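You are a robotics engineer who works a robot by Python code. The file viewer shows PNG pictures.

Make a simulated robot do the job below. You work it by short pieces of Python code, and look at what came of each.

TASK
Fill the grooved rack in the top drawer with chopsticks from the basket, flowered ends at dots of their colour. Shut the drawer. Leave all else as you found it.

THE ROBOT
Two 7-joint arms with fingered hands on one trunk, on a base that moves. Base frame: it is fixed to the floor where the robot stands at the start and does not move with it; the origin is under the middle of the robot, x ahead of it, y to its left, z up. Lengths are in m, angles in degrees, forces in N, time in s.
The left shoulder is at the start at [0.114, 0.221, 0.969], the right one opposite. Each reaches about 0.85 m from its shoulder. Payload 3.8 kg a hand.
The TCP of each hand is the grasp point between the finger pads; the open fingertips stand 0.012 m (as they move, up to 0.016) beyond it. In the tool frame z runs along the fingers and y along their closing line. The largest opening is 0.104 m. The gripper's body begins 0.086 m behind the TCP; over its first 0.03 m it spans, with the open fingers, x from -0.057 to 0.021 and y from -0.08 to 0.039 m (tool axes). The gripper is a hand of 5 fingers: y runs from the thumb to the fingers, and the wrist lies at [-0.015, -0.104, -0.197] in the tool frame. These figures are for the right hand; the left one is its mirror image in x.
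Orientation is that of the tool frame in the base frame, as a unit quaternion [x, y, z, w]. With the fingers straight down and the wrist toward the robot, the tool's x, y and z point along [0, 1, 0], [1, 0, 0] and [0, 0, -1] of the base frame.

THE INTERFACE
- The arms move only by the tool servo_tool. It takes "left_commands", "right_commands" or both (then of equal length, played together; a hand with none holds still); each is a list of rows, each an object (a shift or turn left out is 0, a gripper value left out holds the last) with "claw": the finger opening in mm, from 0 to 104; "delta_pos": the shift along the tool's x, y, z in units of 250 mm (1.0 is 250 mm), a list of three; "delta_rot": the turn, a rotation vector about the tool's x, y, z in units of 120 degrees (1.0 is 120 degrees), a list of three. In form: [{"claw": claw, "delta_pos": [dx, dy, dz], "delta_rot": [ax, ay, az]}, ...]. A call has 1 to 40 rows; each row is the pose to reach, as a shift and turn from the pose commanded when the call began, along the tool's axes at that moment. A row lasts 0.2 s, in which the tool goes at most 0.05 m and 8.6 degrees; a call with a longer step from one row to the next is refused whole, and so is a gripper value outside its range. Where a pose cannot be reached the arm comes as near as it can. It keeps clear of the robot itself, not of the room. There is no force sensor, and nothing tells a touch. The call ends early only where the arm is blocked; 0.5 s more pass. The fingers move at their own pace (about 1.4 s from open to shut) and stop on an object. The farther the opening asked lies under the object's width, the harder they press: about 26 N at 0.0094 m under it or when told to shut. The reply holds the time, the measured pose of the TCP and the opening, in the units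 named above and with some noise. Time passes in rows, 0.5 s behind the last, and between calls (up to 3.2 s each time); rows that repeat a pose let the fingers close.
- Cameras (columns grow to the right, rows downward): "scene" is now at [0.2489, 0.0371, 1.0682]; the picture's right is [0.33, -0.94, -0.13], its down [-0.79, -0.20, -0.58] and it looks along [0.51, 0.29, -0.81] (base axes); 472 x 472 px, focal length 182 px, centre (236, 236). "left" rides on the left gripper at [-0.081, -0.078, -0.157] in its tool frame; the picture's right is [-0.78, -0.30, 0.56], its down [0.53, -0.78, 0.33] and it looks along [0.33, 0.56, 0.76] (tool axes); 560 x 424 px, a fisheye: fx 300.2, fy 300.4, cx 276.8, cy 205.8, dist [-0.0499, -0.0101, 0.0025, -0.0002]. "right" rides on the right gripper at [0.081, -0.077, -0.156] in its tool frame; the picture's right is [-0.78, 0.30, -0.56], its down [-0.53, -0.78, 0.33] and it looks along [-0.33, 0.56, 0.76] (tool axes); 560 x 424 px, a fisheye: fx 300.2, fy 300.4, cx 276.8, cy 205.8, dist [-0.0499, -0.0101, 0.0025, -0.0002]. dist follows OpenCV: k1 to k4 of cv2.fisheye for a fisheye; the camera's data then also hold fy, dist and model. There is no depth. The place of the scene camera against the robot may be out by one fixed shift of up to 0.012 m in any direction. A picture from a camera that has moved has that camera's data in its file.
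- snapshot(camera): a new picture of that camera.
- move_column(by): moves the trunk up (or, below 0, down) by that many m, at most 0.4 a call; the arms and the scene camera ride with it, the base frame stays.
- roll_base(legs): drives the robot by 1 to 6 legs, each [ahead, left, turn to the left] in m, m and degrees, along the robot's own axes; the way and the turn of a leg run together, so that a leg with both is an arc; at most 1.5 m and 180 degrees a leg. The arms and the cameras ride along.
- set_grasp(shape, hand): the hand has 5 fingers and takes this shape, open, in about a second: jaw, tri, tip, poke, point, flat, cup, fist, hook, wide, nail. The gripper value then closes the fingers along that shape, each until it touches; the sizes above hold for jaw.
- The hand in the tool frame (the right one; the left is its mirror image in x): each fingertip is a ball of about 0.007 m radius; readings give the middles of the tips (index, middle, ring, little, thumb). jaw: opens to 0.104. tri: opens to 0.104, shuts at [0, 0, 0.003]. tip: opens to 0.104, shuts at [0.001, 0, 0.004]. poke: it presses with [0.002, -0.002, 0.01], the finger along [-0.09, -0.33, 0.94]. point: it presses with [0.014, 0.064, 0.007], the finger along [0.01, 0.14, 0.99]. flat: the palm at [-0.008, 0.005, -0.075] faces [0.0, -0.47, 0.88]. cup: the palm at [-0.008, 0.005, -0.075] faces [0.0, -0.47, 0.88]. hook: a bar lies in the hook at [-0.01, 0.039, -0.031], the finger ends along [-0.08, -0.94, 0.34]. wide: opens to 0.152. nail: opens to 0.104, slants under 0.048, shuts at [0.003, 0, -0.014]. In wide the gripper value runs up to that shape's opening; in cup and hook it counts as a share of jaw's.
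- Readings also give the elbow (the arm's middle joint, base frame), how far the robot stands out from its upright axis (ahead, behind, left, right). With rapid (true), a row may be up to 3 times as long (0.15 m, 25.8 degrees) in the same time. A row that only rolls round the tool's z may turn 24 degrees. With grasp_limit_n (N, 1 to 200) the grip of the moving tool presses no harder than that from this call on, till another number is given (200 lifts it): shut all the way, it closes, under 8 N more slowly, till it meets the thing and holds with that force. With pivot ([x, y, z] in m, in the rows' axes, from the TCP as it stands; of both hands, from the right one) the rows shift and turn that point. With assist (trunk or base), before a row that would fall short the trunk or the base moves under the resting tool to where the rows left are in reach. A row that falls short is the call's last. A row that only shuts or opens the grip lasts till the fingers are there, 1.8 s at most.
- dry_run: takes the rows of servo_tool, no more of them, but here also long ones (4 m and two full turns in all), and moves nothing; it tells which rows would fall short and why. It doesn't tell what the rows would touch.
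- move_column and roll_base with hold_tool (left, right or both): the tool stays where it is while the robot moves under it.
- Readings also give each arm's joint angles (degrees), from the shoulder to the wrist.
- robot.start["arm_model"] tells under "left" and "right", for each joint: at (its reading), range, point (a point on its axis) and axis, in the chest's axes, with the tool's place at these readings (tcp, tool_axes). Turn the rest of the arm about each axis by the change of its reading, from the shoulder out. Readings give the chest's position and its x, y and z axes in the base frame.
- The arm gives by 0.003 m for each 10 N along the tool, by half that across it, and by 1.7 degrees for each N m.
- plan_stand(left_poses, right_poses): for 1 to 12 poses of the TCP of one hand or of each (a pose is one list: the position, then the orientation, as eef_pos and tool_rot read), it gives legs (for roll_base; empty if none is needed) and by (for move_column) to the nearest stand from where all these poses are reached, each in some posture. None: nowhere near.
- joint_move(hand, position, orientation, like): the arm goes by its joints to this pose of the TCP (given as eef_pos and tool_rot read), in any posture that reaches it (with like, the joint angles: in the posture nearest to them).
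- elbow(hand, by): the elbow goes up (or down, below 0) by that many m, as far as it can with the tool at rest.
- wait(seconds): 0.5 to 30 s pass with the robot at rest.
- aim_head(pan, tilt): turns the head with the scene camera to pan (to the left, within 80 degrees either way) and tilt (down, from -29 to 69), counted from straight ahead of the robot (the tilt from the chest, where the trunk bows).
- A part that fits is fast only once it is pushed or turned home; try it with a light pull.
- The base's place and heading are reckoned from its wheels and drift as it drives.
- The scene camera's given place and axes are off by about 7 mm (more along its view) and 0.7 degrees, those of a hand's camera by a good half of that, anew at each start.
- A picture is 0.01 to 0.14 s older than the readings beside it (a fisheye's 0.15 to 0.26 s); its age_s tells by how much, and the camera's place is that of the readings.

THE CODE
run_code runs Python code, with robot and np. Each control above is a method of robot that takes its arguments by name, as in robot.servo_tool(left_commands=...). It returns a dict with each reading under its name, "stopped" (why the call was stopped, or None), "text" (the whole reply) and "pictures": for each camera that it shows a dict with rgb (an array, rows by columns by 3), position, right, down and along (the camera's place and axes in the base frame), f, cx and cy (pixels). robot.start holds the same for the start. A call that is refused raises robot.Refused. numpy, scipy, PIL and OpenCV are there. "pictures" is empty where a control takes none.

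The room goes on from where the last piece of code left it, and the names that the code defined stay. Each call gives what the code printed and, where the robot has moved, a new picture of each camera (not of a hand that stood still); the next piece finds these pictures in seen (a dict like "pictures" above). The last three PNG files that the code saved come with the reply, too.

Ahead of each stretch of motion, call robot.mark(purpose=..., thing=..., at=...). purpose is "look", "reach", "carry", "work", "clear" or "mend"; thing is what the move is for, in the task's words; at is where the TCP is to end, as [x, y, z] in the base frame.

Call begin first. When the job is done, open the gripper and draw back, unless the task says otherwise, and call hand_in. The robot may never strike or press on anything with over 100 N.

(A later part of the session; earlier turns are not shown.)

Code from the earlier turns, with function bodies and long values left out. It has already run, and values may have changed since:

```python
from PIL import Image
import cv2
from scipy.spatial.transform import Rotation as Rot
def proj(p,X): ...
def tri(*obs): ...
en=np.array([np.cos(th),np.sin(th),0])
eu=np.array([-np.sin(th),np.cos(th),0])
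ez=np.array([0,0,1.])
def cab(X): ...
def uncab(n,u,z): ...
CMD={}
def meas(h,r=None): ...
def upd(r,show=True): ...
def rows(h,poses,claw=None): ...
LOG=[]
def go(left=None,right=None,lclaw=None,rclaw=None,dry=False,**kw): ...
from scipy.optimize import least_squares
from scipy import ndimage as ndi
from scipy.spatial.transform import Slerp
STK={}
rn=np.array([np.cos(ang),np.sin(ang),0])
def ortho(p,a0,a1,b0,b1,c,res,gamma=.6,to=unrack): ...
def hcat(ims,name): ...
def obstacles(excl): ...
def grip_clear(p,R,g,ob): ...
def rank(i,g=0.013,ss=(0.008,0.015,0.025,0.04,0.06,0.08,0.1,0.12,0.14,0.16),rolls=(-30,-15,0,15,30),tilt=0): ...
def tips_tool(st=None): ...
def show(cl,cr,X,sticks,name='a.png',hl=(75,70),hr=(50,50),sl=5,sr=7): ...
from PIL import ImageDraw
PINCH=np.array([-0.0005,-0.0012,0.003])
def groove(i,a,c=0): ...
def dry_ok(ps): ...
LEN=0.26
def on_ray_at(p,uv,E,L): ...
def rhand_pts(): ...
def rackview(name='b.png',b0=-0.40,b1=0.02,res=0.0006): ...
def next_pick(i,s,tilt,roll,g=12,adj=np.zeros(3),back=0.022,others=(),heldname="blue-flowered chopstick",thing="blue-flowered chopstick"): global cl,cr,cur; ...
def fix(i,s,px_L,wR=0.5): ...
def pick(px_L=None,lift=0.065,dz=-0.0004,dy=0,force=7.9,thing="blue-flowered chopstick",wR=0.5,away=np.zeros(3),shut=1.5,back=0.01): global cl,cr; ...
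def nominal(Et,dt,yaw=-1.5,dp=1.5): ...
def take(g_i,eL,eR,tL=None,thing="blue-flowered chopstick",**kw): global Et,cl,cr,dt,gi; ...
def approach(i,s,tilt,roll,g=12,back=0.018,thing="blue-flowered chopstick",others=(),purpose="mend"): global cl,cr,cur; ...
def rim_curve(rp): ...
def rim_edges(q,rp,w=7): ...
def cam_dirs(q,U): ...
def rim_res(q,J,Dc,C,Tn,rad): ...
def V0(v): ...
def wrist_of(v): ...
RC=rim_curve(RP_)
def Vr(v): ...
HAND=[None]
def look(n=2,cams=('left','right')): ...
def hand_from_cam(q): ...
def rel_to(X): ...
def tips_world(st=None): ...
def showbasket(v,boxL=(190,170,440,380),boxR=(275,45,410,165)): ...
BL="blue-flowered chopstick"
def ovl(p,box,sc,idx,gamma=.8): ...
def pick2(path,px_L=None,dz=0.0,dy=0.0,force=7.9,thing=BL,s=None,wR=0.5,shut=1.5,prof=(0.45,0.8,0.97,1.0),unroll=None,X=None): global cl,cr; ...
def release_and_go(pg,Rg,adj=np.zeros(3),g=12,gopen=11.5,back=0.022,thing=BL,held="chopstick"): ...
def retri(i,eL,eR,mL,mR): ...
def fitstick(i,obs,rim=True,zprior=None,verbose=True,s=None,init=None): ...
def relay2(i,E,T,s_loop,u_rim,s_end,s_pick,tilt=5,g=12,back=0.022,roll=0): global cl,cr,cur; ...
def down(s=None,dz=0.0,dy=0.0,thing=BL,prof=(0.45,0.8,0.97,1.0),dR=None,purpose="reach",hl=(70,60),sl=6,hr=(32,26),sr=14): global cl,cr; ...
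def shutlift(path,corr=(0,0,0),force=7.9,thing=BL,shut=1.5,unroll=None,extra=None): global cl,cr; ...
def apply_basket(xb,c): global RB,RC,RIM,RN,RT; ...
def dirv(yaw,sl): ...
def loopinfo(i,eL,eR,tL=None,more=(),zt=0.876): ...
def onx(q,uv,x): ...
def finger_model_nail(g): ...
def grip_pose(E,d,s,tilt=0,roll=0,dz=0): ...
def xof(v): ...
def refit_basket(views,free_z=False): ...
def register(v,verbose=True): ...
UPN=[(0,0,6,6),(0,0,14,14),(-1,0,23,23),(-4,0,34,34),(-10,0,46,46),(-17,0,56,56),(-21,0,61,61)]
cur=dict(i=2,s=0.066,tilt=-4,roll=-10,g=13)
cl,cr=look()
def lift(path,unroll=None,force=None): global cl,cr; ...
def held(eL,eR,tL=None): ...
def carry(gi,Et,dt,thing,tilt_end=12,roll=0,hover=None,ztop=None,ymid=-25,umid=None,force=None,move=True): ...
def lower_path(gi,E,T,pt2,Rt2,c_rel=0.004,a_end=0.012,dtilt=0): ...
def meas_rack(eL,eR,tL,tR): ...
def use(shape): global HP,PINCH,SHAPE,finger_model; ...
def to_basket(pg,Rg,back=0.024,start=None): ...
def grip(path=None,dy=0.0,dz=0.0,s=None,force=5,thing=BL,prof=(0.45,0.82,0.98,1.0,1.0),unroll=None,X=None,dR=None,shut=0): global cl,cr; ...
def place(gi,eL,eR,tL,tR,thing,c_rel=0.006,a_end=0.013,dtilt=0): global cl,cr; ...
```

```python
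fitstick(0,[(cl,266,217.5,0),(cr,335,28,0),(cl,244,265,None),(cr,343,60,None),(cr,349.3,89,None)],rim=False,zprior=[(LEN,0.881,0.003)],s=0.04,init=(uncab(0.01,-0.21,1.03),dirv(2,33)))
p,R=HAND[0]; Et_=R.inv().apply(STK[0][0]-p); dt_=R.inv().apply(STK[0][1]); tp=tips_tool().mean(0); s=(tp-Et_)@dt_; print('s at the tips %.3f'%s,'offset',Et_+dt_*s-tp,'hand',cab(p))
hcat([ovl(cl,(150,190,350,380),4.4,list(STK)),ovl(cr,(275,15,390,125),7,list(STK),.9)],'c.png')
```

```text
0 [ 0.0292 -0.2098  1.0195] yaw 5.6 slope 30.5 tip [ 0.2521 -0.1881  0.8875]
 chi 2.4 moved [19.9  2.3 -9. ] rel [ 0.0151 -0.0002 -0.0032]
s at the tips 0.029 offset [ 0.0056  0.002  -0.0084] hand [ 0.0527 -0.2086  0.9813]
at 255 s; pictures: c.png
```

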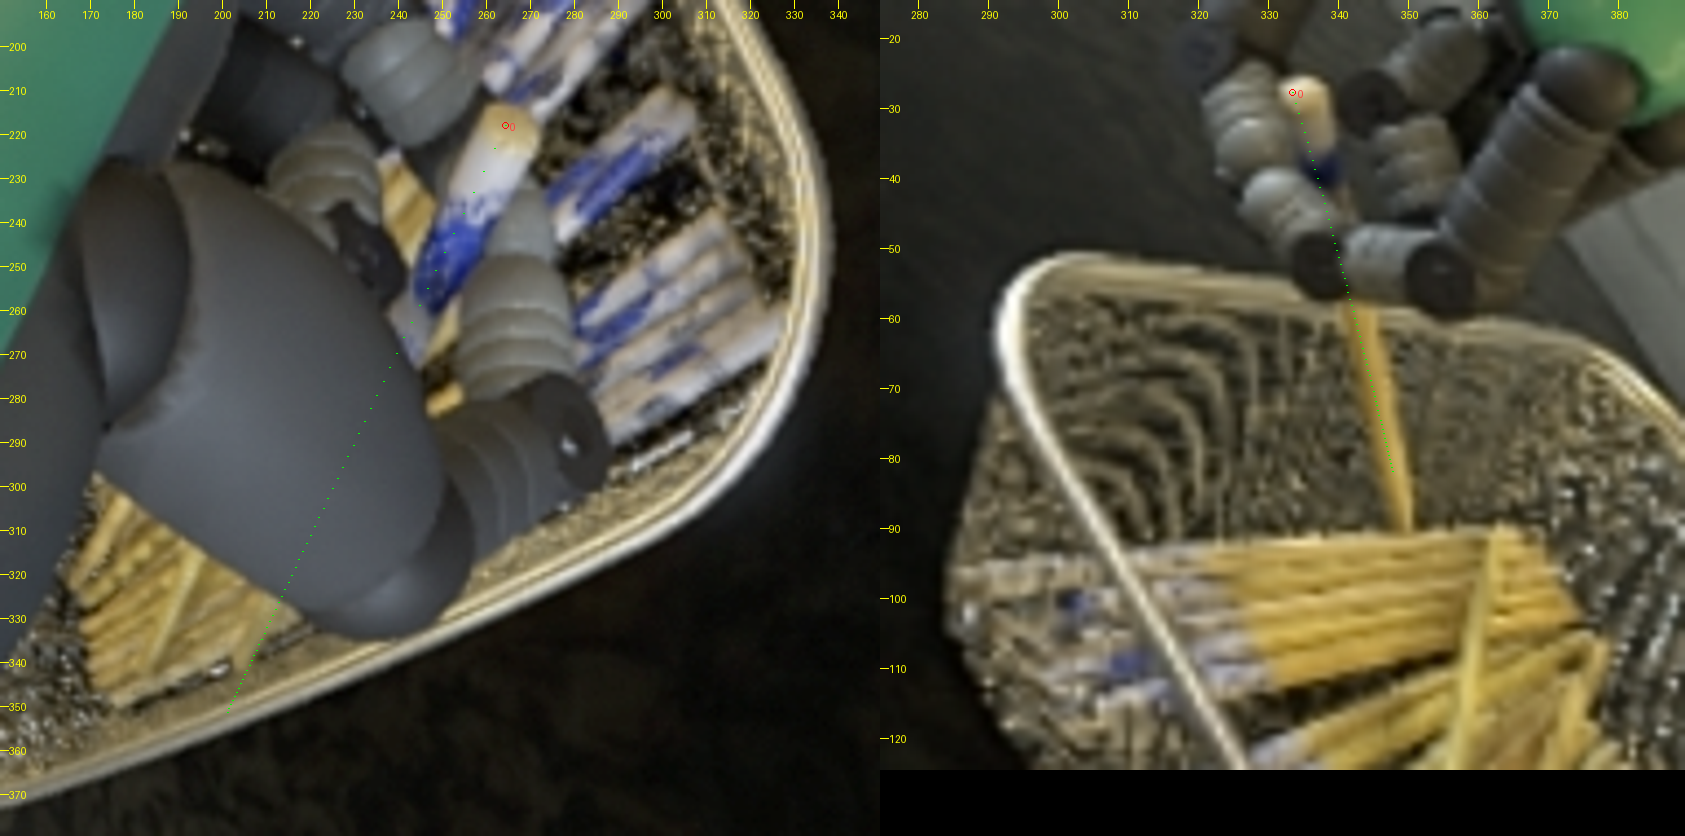

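```python
E,e=tri((cl,266,217.5),(cr,335,28)); T=on_ray_at(cr,(350,91),E,LEN); print(cab(E),cab(T)); T=uncab(0.248,-0.203,0.882)
def relay3(i,T,u_rim,s_pick,tilt=0,roll=-8,g=13,back=0.018,above=0.0145,thing=BL):
    """fingertips come down to just over the rim, open there, and go on to the pre-grasp"""
    global cl,cr,cur
    p0,R0=CMD['left']; pt,Rt=HAND[0]; tp=tips_tool().mean(0); B0=pt+Rt.apply(tp)
    Q=uncab(0.0285,u_rim,0.946); d1=(T-Q)/np.linalg.norm(T-Q); E1=T-d1*LEN
    R1=grip_pose(E1,d1,0.03,tilt,0)[1]; sl=Slerp([0,1],Rot.concatenate([Rt,R1])); L0=np.linalg.norm(B0-T)
    nB=cab(T-d1*L0)[0]+0.004; B1=T-d1*((cab(T)[0]-nB)/(d1@en)); B1[2]=0.9385+above
    cf=lambda p,R:(p0+(p-pt),R*Rt.inv()*R0); ps=[]
    for f in (0.08,0.25,0.48,0.7,0.87,0.97,1.0):
        R=sl(min(1,f*1.05)); ps.append(cf(B0+(B1-B0)*f-R.apply(tp),R))
    pE,RE=ps[-1]; pg,Rg=grip_pose(E1,d1,s_pick,tilt,roll); pp,Rp=cf(pg-Rg.apply([0,0,back]),Rg); s2=Slerp([0,1],Rot.concatenate([RE,Rp]))
    ps+=[ps[-1],ps[-1]]+[(pE+(pp-pE)*f+ez*h,s2(f)) for f,h in[(0.1,0.006),(0.45,0.008),(0.85,0.003),(0.985,0),(1,0),(1,0)]]
    print('balls',cab(B1),'end',cab(E1),'room',grip_clear(B1-R1.apply(tp),R1,0.0,obstacles([i])),grip_clear(pg,Rg,g/1000,obstacles([i])))
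    if not dry_ok(ps): return
    robot.mark(purpose="mend",thing=thing,at=list(pg))
    go(left=ps,lclaw=[None]*7+[g]*(len(ps)-7)); STK[i]=(E1,d1); cur=dict(i=i,s=s_pick,tilt=tilt,roll=roll,g=g)
    cl,cr=look(); show(cl,cr,E1+d1*s_pick,[STK[i]],hl=(90,85),sl=4.8,hr=(40,38),sr=11)
relay3(0,T,-0.238,0.064)
```

```text
[ 0.0291 -0.2105  1.0199] [ 0.2496 -0.2075  0.8822]
balls [ 0.0338 -0.2372  0.953 ] end [ 0.0013 -0.2423  0.9539] room (np.float64(0.004362402404760512), np.int64(-1)) (np.float64(0.00597634934134737), np.int64(-1))
t 259.0 stopped None
  left [0.6185, 0.1574, 0.9396] [0.984, 0.164, -0.012, -0.066] gap 0.012 q [58.9, 49.0, -59.0, 77.9, 88.4, -67.9, -44.0] elb [0.3129, 0.3817, 1.1611]
  right [0.4402, -0.0574, 0.9727] [0.342, 0.94, -0.001, 0.003] gap 0.1038 q [78.2, 42.9, -91.9, 119.0, -119.7, 50.6, -155.1] elb [0.2406, -0.4391, 1.2081]
  err left [2.2422 0.1768 1.8146] 0.21
L77 rim 88 0.15 dots 7 0.16 tcp shift [-2.5  2.  -0.8]
R77 rim 32 0.25 dots 20 0.04 tcp shift [-1.  -0.8  0.7]
at 259 s; pictures: scene, left, a.png
```

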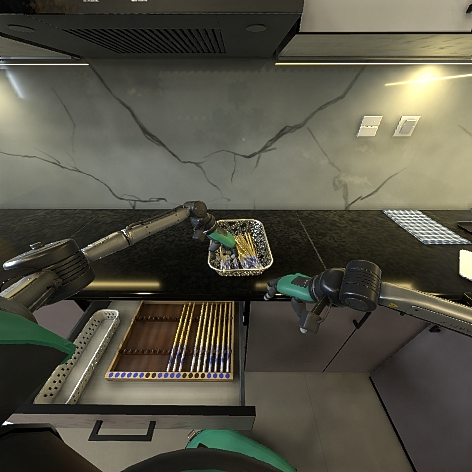

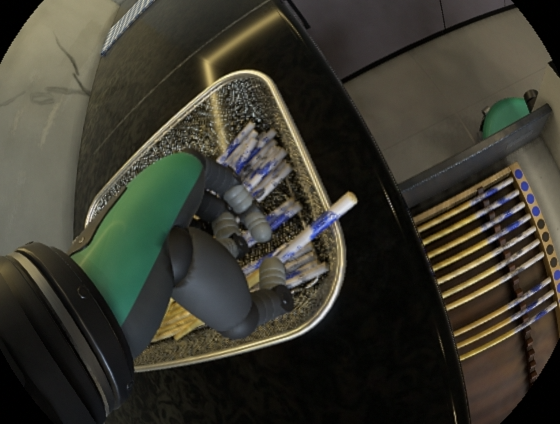

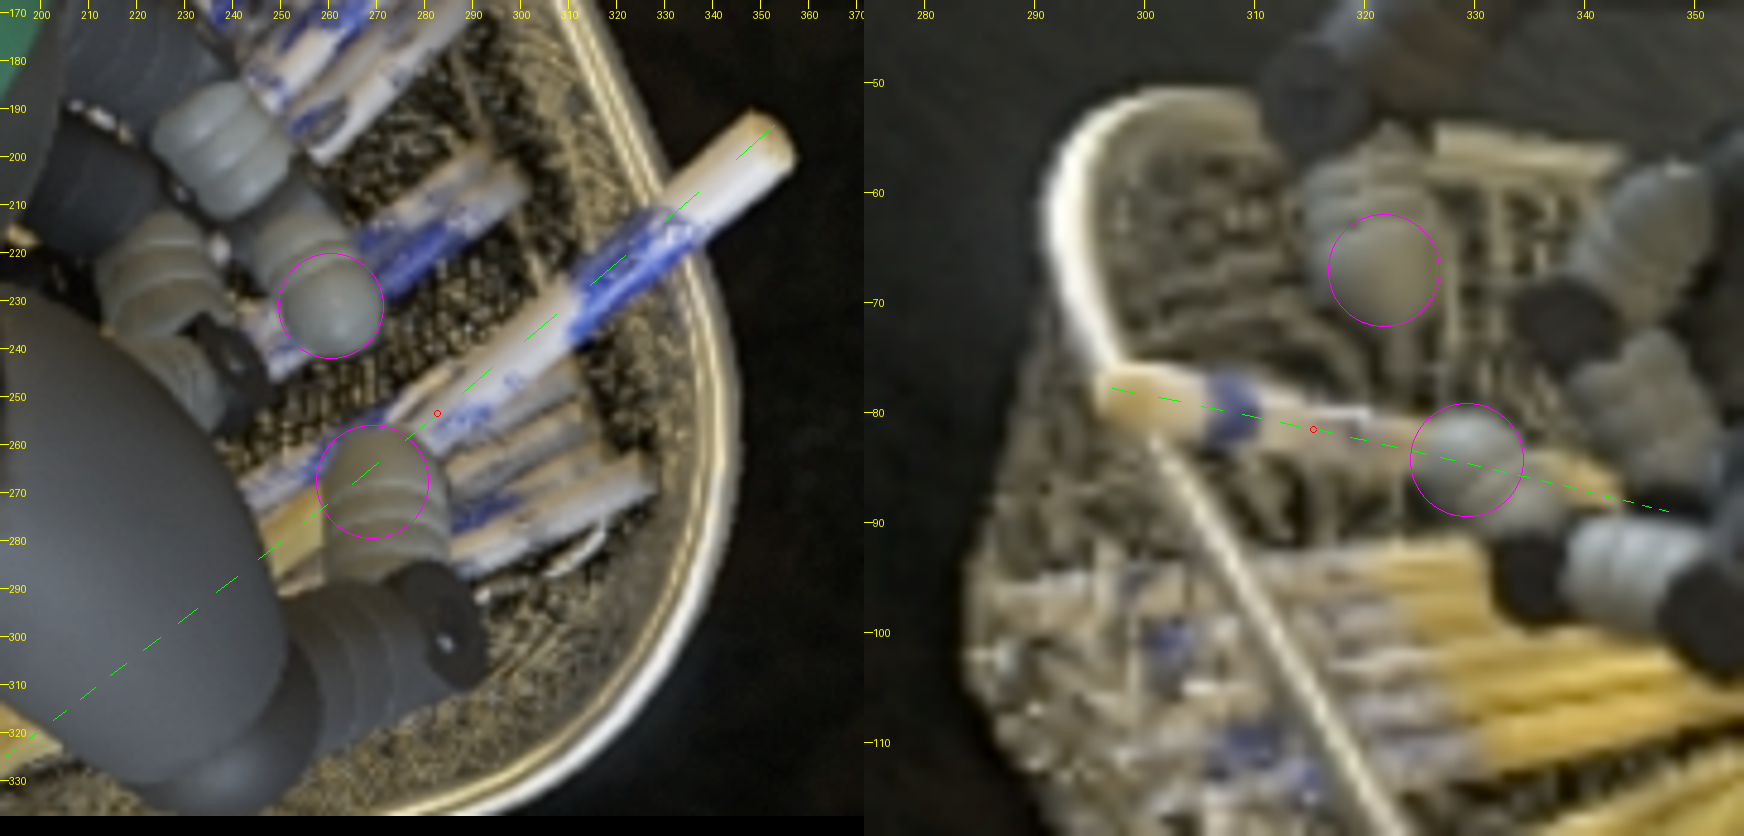

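```python
def grip(path=None,dy=0.0,dz=0.0,s=None,force=5,thing=BL,prof=(0.45,0.82,0.98,1.0),unroll=None,X=None,dR=None,shut=0,purpose="reach",pre=0.003,wmin=0.0183):
    global cl,cr
    i=cur['i']; s=cur['s']=s or cur['s']; X=STK[i][0]+STK[i][1]*s if X is None else X; rel=rel_to(X)+[0,dy,dz]; print('rel',rel)
    p0,R0=CMD['left']; R1=R0 if dR is None else dR*R0; p1=p0+R0.apply(rel+PINCH)-R1.apply(PINCH); lat=R0.apply([rel[0],rel[1],0]); zt=R1.apply([0,0,1]); ax=p1-p0-lat-zt*pre
    sl_=Slerp([0,1],Rot.concatenate([R0,R1])); ps=[(p0+lat*min(1,f*2)+ax*f,sl_(min(1,f*1.3))) for f in prof]; m0=meas('left')[0]
    robot.mark(purpose=purpose,thing=thing,at=list(X)); r=robot.servo_tool(left_commands=rows('left',ps)); upd(r,False); CMD['left']=ps[-1]; LOG.append(r)
    rest=R1.inv().apply((p1-p0)-(meas('left')[0]-m0)); print('rest',np.round(rest*1000,1)); p2=ps[-1][0]+R1.apply([0,0.8*rest[1],rest[2]])
    go(left=[(p2,R1)]*3,lclaw=[None,None,shut],grasp_limit_n=force)
    t=tips_tool(); w=np.linalg.norm(t[0]-t[1]); print('short by',np.round(R1.inv().apply((p1-p0)-(meas('left')[0]-m0))*1000,1),'tips',t,'apart %.4f'%w)
    if w>wmin and path is not None: lift(path,unroll); return True
    cl,cr=look(); show(cl,cr,X,[STK[i]],hl=(70,70),sl=5.6,hr=(30,28),sr=14); print(rel_to(X)); return False
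PINCH=np.array([-0.0035,-0.0015,-0.0134])
fitstick(0,[(cl,353,196.5,0),(cr,297.5,78.5,0),(cl,283,254.5,None),(cr,320,82.6,None),(cr,341,86.5,None)],rim=False,zprior=[(LEN,0.882,0.003)])
grip(UPN,dz=-0.0004,purpose="mend")
```

```text
0 [ 0.0027 -0.2421  0.9523] yaw 9.5 slope 15.5 tip [ 0.2498 -0.201   0.8829]
 chi 0.77 moved [ 1.5  0.7 -1. ] rel [0.0009 0.0003 0.0186]
rel [0.0009 0.0003 0.0182]
rest [0.3 0.9 1.7]
t 261.8 stopped None
  left [0.6191, 0.1592, 0.9229] [0.984, 0.165, -0.013, -0.066] gap 0.0046 q [57.4, 48.4, -59.1, 76.4, 88.2, -66.4, -45.6] elb [0.3109, 0.3809, 1.1555]
  right [0.4404, -0.0575, 0.9726] [0.342, 0.94, 0.0, 0.002] gap 0.1038 q [78.1, 42.9, -91.9, 119.0, -119.7, 50.6, -155.1] elb [0.2406, -0.4391, 1.2081]
  err left [2.5218 0.4996 2.0125] 0.19
short by [-0.4 -0.5  1.5] tips [[-0.0047  0.0064 -0.0141]
 [-0.0036 -0.0112 -0.0155]] apart 0.0177
L78 rim 80 0.12 dots 6 0.15 tcp shift [-2.3  0.9  0.4]
R78 rim 16 0.21 dots 20 0.04 tcp shift [-1.  -0.7  0.8]
[-0.0004 -0.0001  0.0015]
at 262 s; pictures: scene, left, a.png
```

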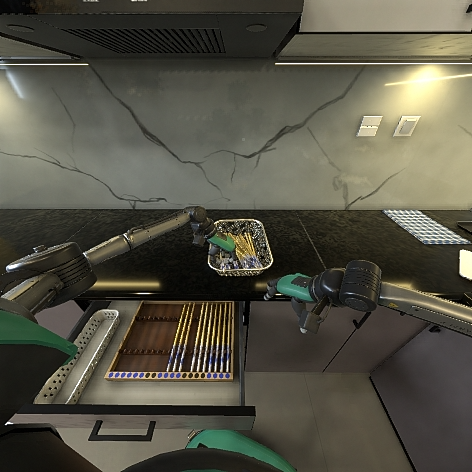

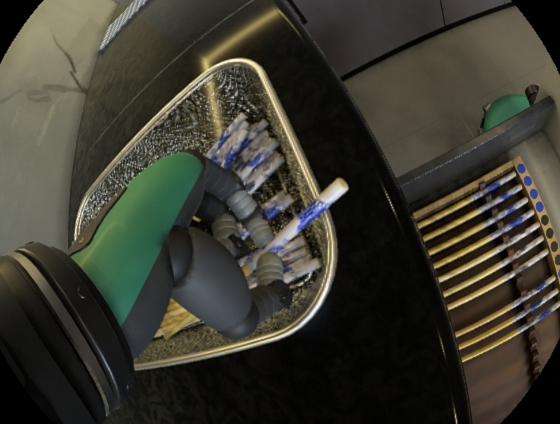

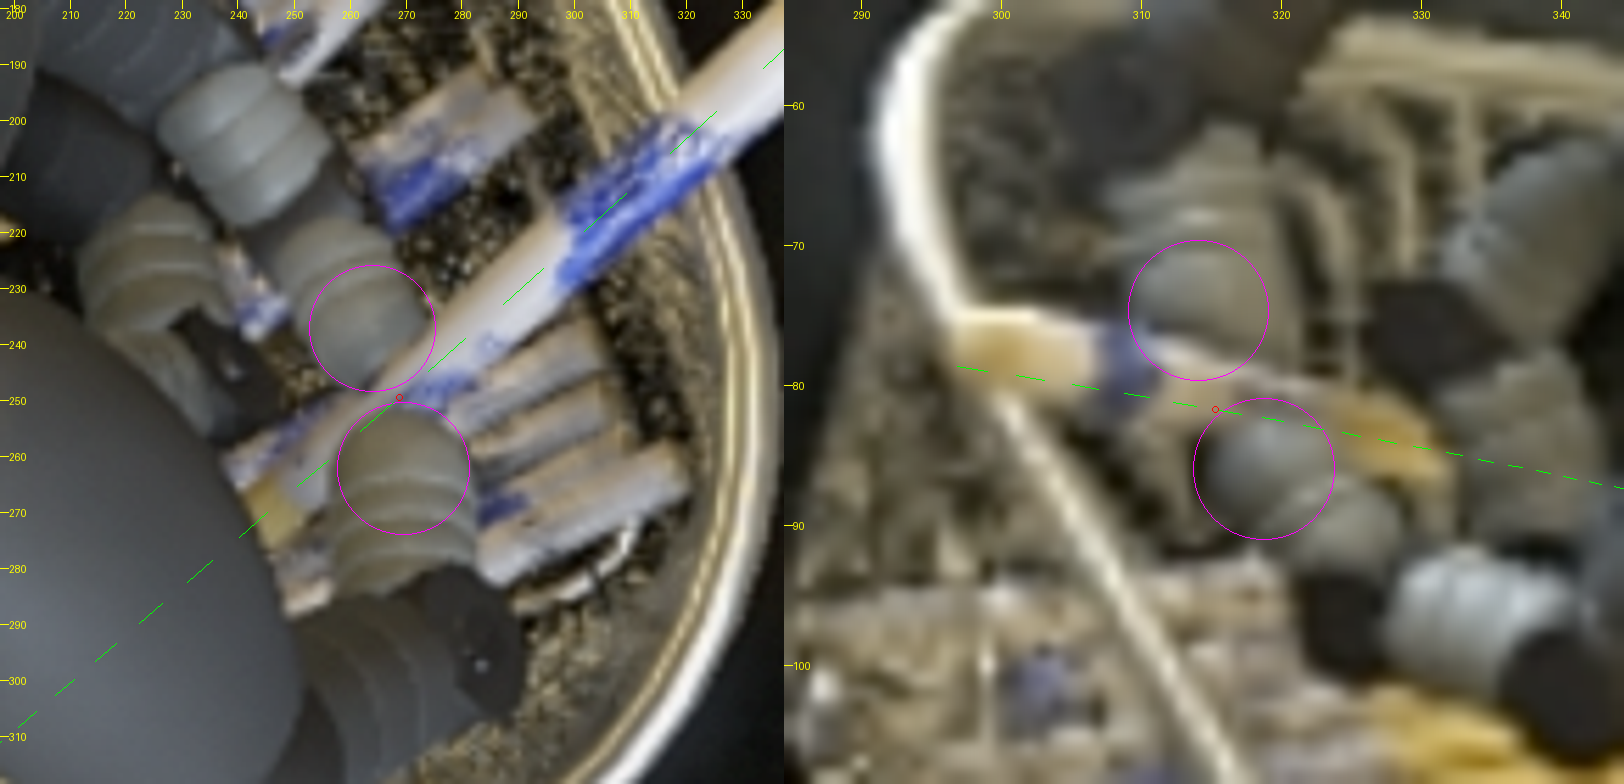

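```python
LOWN=[(0,0,5,1),(-4,-1,12,2),(-12,-3,20,5),(-21,-5,29,12),(-27,-7,39,24),(-30,-8,50,40),(-31,-8,59,55)]
lift(LOWN,force=6.5)
```

```text
t 263.7 stopped None
  left [0.5884, 0.1434, 0.9823] [0.983, 0.181, -0.012, 0.004] gap 0.0034 q [55.4, 57.2, -55.0, 90.8, 94.4, -63.3, -38.6] elb [0.2843, 0.4101, 1.1745]
  right [0.4403, -0.0576, 0.9726] [0.342, 0.94, 0.0, 0.002] gap 0.1038 q [78.0, 42.9, -92.0, 118.9, -119.9, 50.5, -155.1] elb [0.239, -0.4404, 1.208]
  err left [0.0979 0.6284 2.393 ] 0.43
[[-0.0047  0.0064 -0.0141]
 [-0.0019 -0.0106 -0.0162]]
L79 rim 57 0.10 dots 12 0.15 tcp shift [-2.5  1.3 -3. ]
R79 rim 20 0.17 dots 20 0.04 tcp shift [-1.1 -0.6  0.8]
at 264 s; pictures: scene, left, a.png
```

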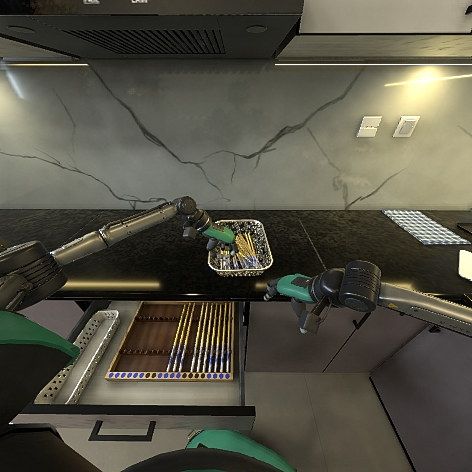

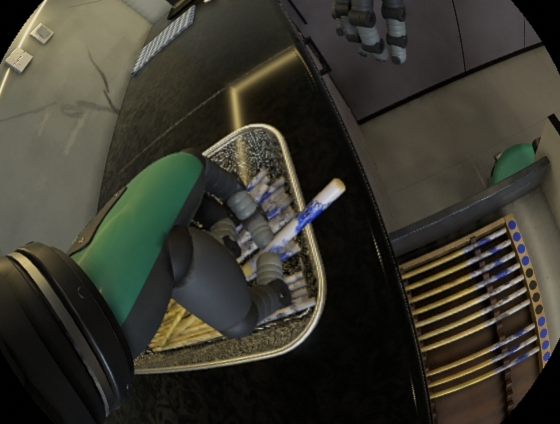

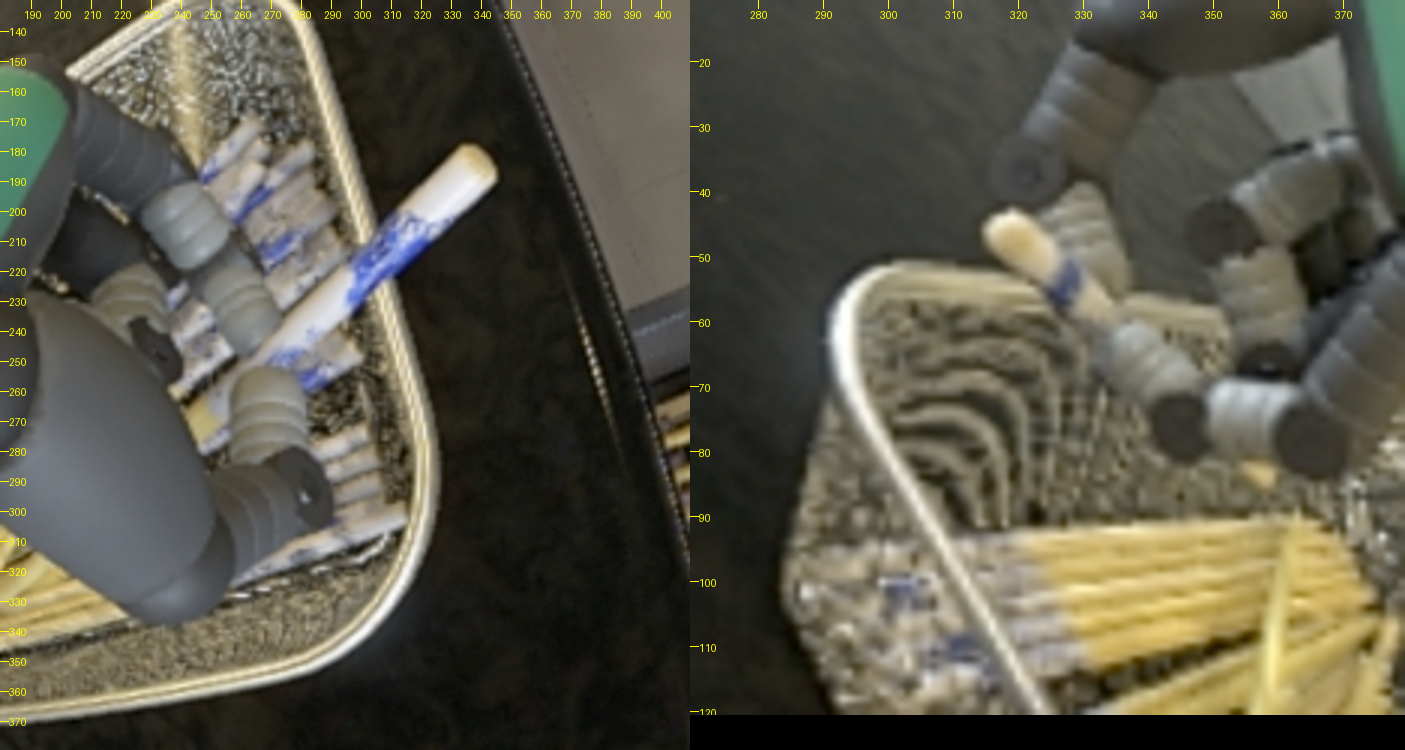

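```python
del STK[0]
take(8,(339.5,182.5),(318,46.3),thing=BL,tilt_end=13)
```

```text
end in tool [-0.0646 -0.0031 -0.0343] [0.0005, 0.0005] s 0.0645 yaw 1.0 pitch 18.0 tip [ 0.2137 -0.2138  0.9286] tip px [169.2132 335.4216]
hover 0.042 ztop 1.013 [('s-counter', 0.012), ('s-basket', 0.022), ('s-front', 0.028), ('h-front', 0.031)]
t 268.1 stopped None
  left [0.3881, 0.3131, 0.7213] [0.99, 0.094, 0.11, -0.01] gap 0.0034 q [28.1, 79.8, -84.3, 92.8, 160.6, -19.1, -137.6] elb [0.1743, 0.4781, 1.1954]
  right [0.4402, -0.0576, 0.9727] [0.342, 0.94, 0.0, 0.002] gap 0.1038 q [78.0, 42.9, -92.0, 118.9, -119.9, 50.5, -155.1] elb [0.239, -0.4404, 1.208]
  err left [-0.8206  0.5433  2.5319] 0.17
[[-0.0047  0.0064 -0.0141]
 [-0.0047 -0.0103 -0.0152]]
L80 rim 0 0.00 dots 20 0.12 tcp shift [-2.8  0.4  0.5]
R80 rim 49 0.17 dots 20 0.04 tcp shift [-1.  -0.7  0.7]
at 268 s; pictures: scene, left, a.png
```

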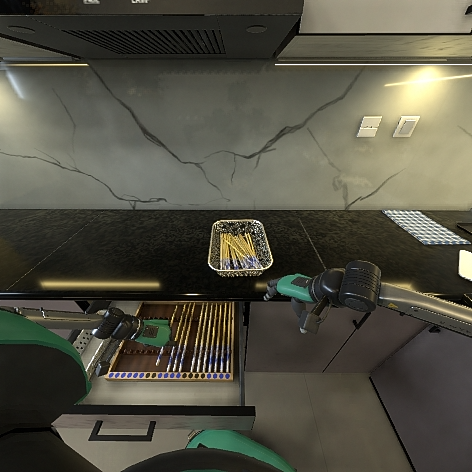

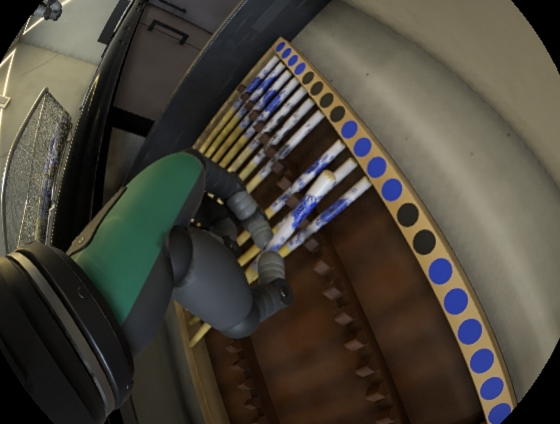

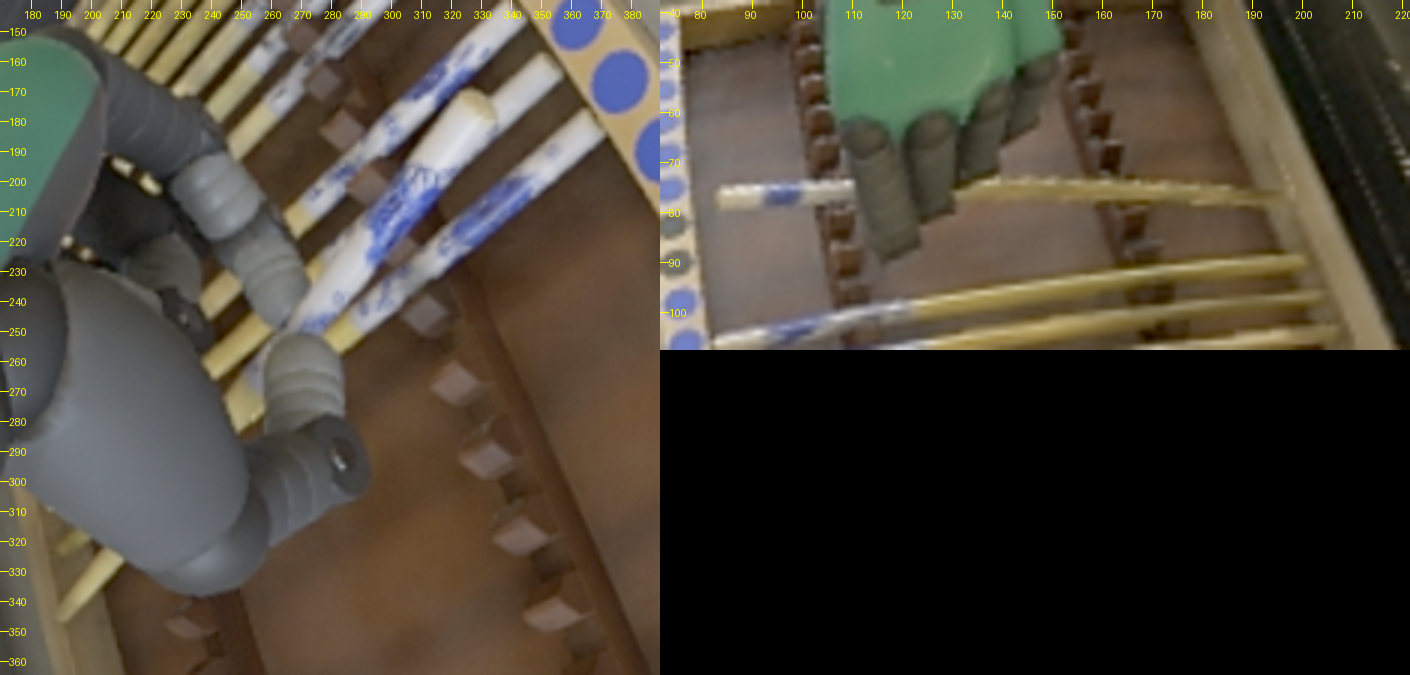

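```python
place(8,(328.5,174),(83.5,77.2),(189.5,345),(197.5,77.6),BL,c_rel=0.0085,a_end=0.0128,dtilt=1)
```

```text
end [ 0.0113 -0.161   0.055 ] [0.0, 0.0] tip [ 0.2692 -0.1523  0.003 ] [0.0008, 0.0008] len 0.2633
 bar 0.071 groove 7.94 height 0.0430
 bar 0.196 groove 7.73 height 0.0178
s 0.0650 dyaw -1.9 shift [ 0.0023 -0.0014 -0.0337] slope 11.4 pin [-0.0035 -0.0019 -0.0123]
[('h-front', 0.025), ('h-counter', 0.067)]
t 270.2 stopped None
  left [0.3924, 0.3118, 0.6879] [0.99, 0.077, 0.121, -0.009] gap 0.0026 q [10.9, 72.2, -64.3, 84.9, 149.4, -22.4, -134.3] elb [0.166, 0.4656, 1.1549]
  right [0.4402, -0.0575, 0.9726] [0.342, 0.94, 0.0, 0.003] gap 0.1038 q [78.0, 42.9, -92.0, 118.9, -119.9, 50.4, -155.1] elb [0.239, -0.4404, 1.208]
  err left [0.7312 0.3215 2.6968] 0.14
[[-0.0038  0.0071 -0.0134]
 [-0.0039 -0.0119 -0.015 ]]
L81 rim 0 0.00 dots 19 0.10 tcp shift [-1.2  0.3  0.8]
R81 rim 27 0.20 dots 20 0.05 tcp shift [-1.  -0.7  0.7]
at 270 s; pictures: scene, left, a.png
```

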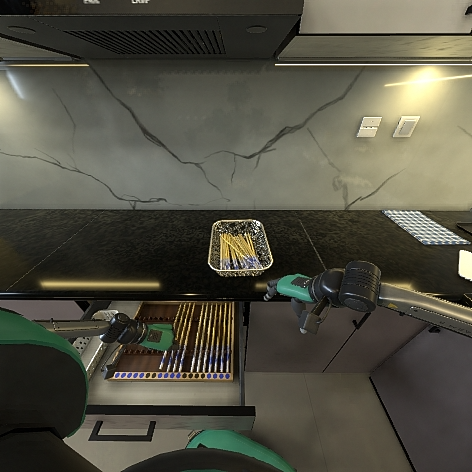

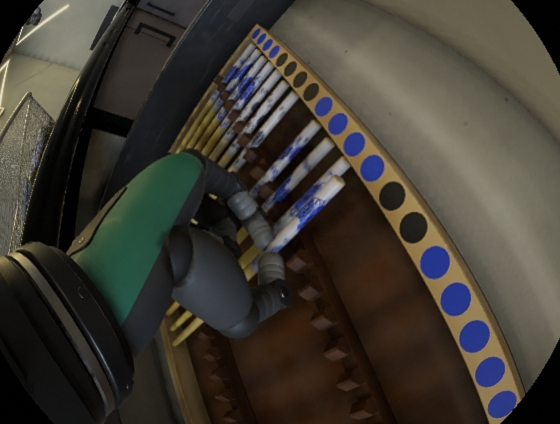

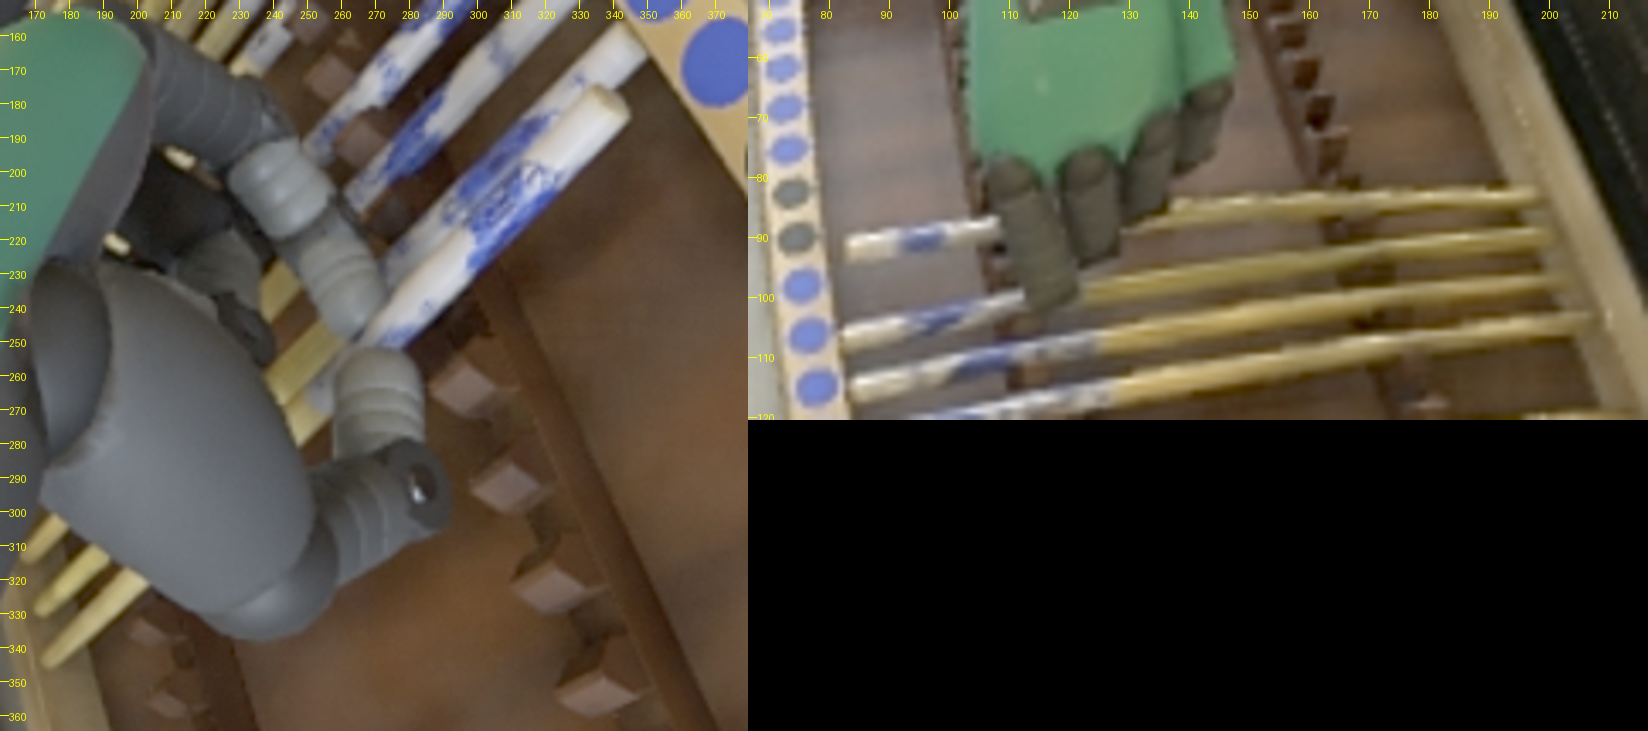

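```python
_=meas_rack((339,179),(83.3,92.3),(173,344.5),(198,82.8))
def bview(v,z=0.882,res=0.0005,n0=0.04,n1=0.34,u0=-0.40,u1=-0.19,gamma=.85):
    return ortho(Vr(v) if isinstance(v,str) else v,n0,n1,u0,u1,z,res,gamma,to=uncab)
hcat([bview(v) for v in('L61','L63','L76','L79')],'b.png')
hcat([bview(v) for v in('L46','L72','L75','R80')],'c.png')
```

```text
end [ 0.0149 -0.1607  0.013 ] [0.0001, 0.0001] tip [ 0.2705 -0.1618 -0.0035] [0.0004, 0.0004] len 0.2561
 bar 0.071 groove 8.03 height 0.0093
 bar 0.196 groove 8.06 height 0.0013
at 270 s; pictures: b.png, c.png
```

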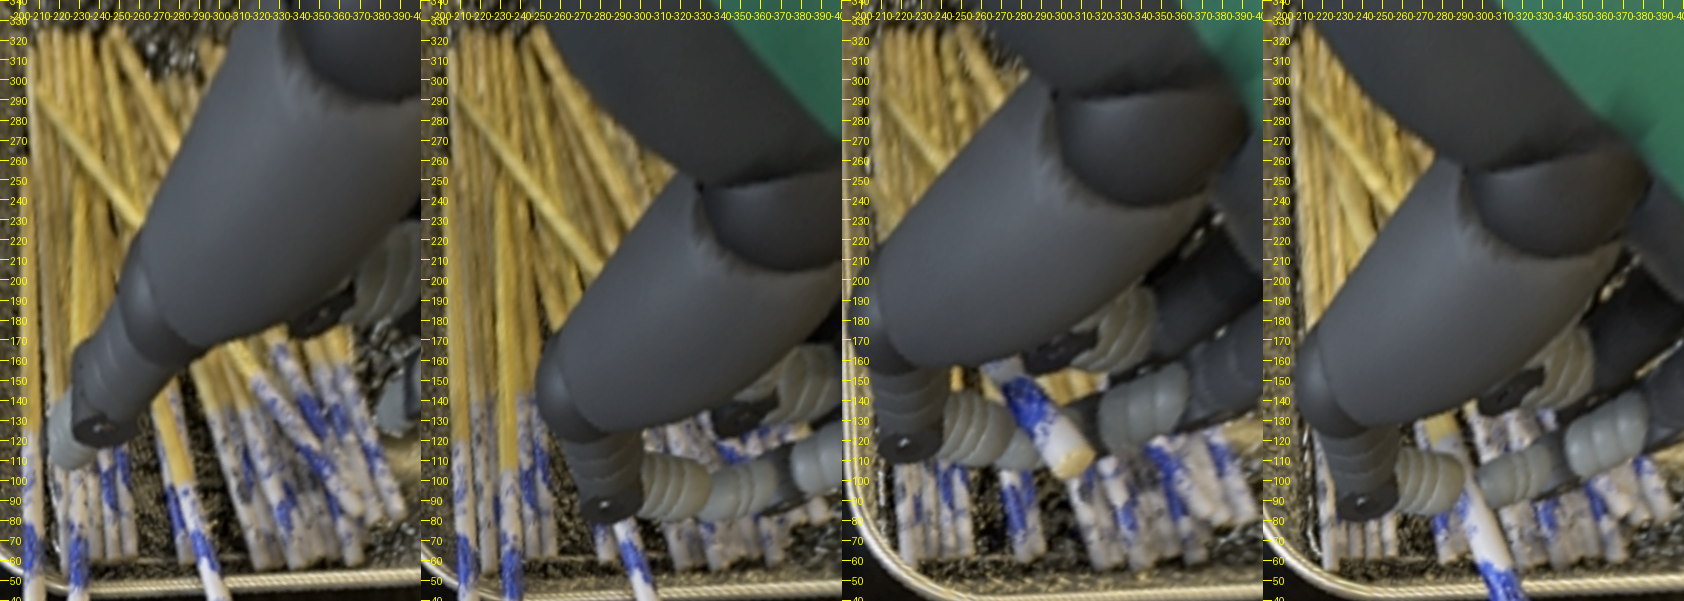

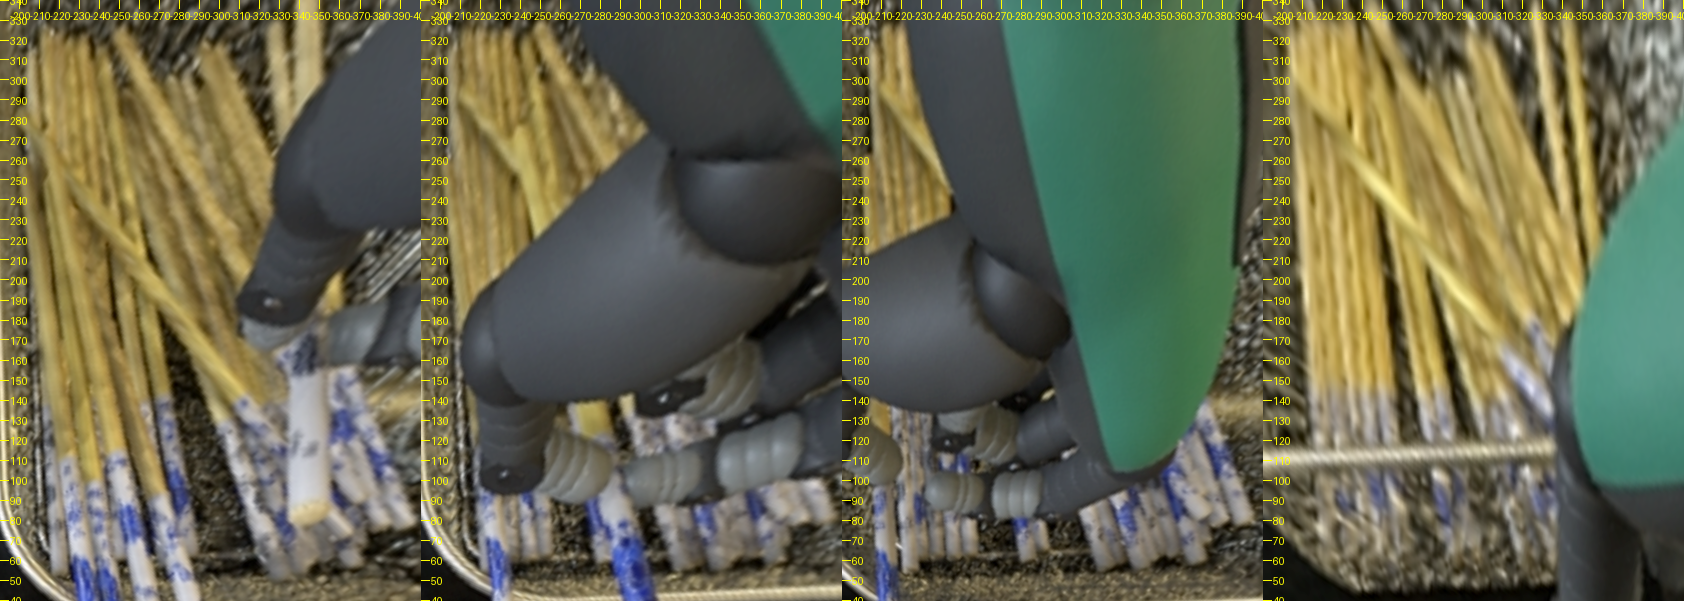

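```python
pR,RR=meas('right'); print(cab(pR),cab(cr['position']))
def shifted(dp,rv=np.zeros(3)):
    q=dict(cr); W=Rot.from_rotvec(rv); q['position']=pR+W.apply(cr['position']-pR)+dp
    for k in('right','down','along'): q[k]=W.apply(cr[k])
    return q
def outline(q):
    im=Image.fromarray(cr['rgb']).resize((896,678)); d=ImageDraw.Draw(im)
    fl=[uncab(n,u,0.88) for n,u in[(0.055,-0.21),(0.33,-0.21),(0.33,-0.39),(0.055,-0.39),(0.055,-0.21)]]
    rk=[groove(i,a,0) for i,a in[(0,0),(0,0.273),(19,0.273),(19,0),(0,0)]]
    for P,c in((fl,(255,0,0)),(rk,(0,255,0))):
        for a,b in zip(P[:-1],P[1:]): d.line([tuple(x*1.6) for x in proj(q,a+(b-a)*np.linspace(0,1,20)[:,None])],fill=c,width=2)
    d.line([tuple(x*1.6) for x in proj(q,RC)],fill=(0,200,255),width=1); return im
hcat([outline(cr),outline(shifted(-0.05*eu+0.03*en+0.02*ez))],'c.png')
```

```text
[-0.1511 -0.409   0.9726] [-0.2686 -0.3929  1.137 ]
at 270 s; pictures: c.png
```

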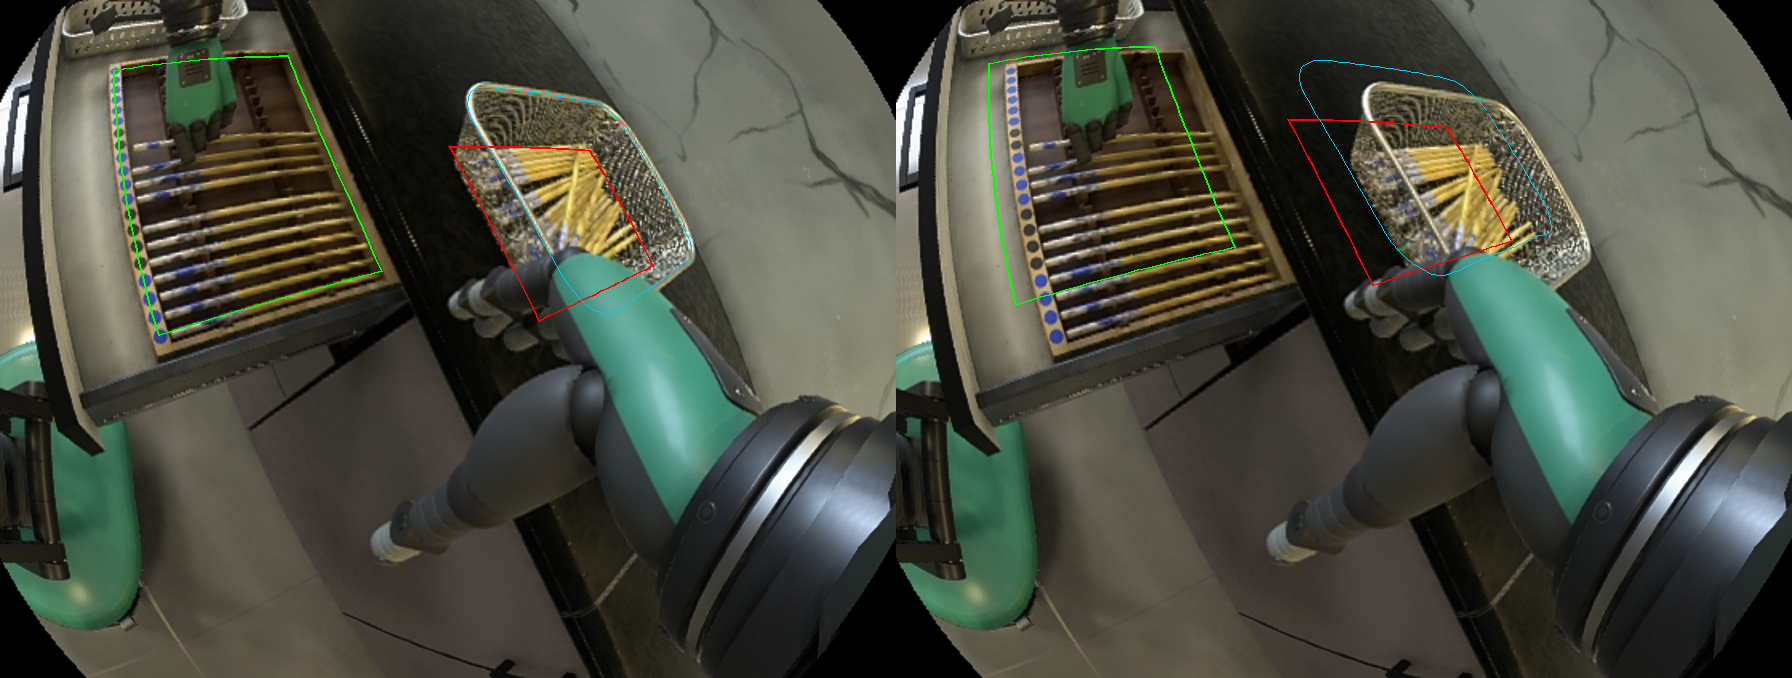

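```python
print(cab(groove(0,0.273)),cab(groove(19,0.273)),cab(groove(0,0)),cab(groove(19,0)))
mask=np.zeros((424,560),np.uint8); cv2.fillPoly(mask,[np.array([(278,185),(300,172),(345,155),(365,153),(400,170),(440,200),(475,245),(520,245),(560,270),(560,424),(300,424),(228,345),(290,270),(350,228),(305,218),(282,200)],np.int32)],1)
yy,xx=np.mgrid[:424,:560]; mask[(np.hypot(xx-277,yy-206)>285)]=1; mask[:6]=1
DM=ndi.distance_transform_edt(1-mask)-ndi.distance_transform_edt(mask)
FLP=np.array([uncab(n,u,0.88) for n in(0.06,0.12,0.2,0.28) for u in(-0.21,-0.3,-0.385)]+[uncab(0.13,-0.22,0.99),uncab(0.06,-0.25,0.99)]); RKP=np.array([groove(i,a,c) for i in(0,12) for a in(0,0.13,0.273) for c in(0,0.05)])
def margins(q):
    U=proj(q,np.vstack([FLP,RKP])); return ndi.map_coordinates(DM,[np.clip(U[:,1],0,423),np.clip(U[:,0],0,559)],order=1)+np.minimum(U[:,1],0)+np.minimum(U[:,0],0)
def cost(x):
    q=shifted(x[0]*en+x[1]*eu+x[2]*ez,x[3:]); c=cab(q['position']); nf=0.027+0.0585*(0.027-c[0])/(c[2]-0.9385)
    return np.r_[np.minimum(margins(q)-12,0)/3,max(nf-0.075,0)/0.005,x[:3]/0.06,x[3:]/0.25,max(x[1]+0.05,0)/0.005]
so=least_squares(cost,[0.1,-0.06,0.05,0,0,0],x_scale=0.01,diff_step=None); x=so.x; print(x,np.degrees(np.linalg.norm(x[3:])),margins(shifted(x[0]*en+x[1]*eu+x[2]*ez,x[3:])).min())
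q=shifted(x[0]*en+x[1]*eu+x[2]*ez,x[3:]); print(cab(q['position'])); outline(q).save('c.png')
PR2=(CMD['right'][0]+x[0]*en+x[1]*eu+x[2]*ez,Rot.from_rotvec(x[3:])*CMD['right'][1]); print(cab(PR2[0]))
print(robot.dry_run(right_commands=rows('right',[PR2]))['text'][:300])
```

```text
[0.0681 0.1258 0.6906] [ 0.0665 -0.2548  0.6906] [-0.2049  0.1269  0.6906] [-0.2065 -0.2537  0.6906]
[ 0.0351 -0.0505  0.0461  0.0003  0.201  -0.1304] 13.725695183317429 11.745948699133281
[-0.1966 -0.4378  1.2034]
[-0.116  -0.4588  1.0188]
every row is in reach
right fingertips at the last pose, as now bent (base frame): [[0.523, -0.056, 1.009], [0.534, -0.067, 1.006], [0.546, -0.08, 1.007], [0.559, -0.093, 1.024], [0.442, -0.139, 1.025]]
at 270 s; pictures: scene, c.png
```

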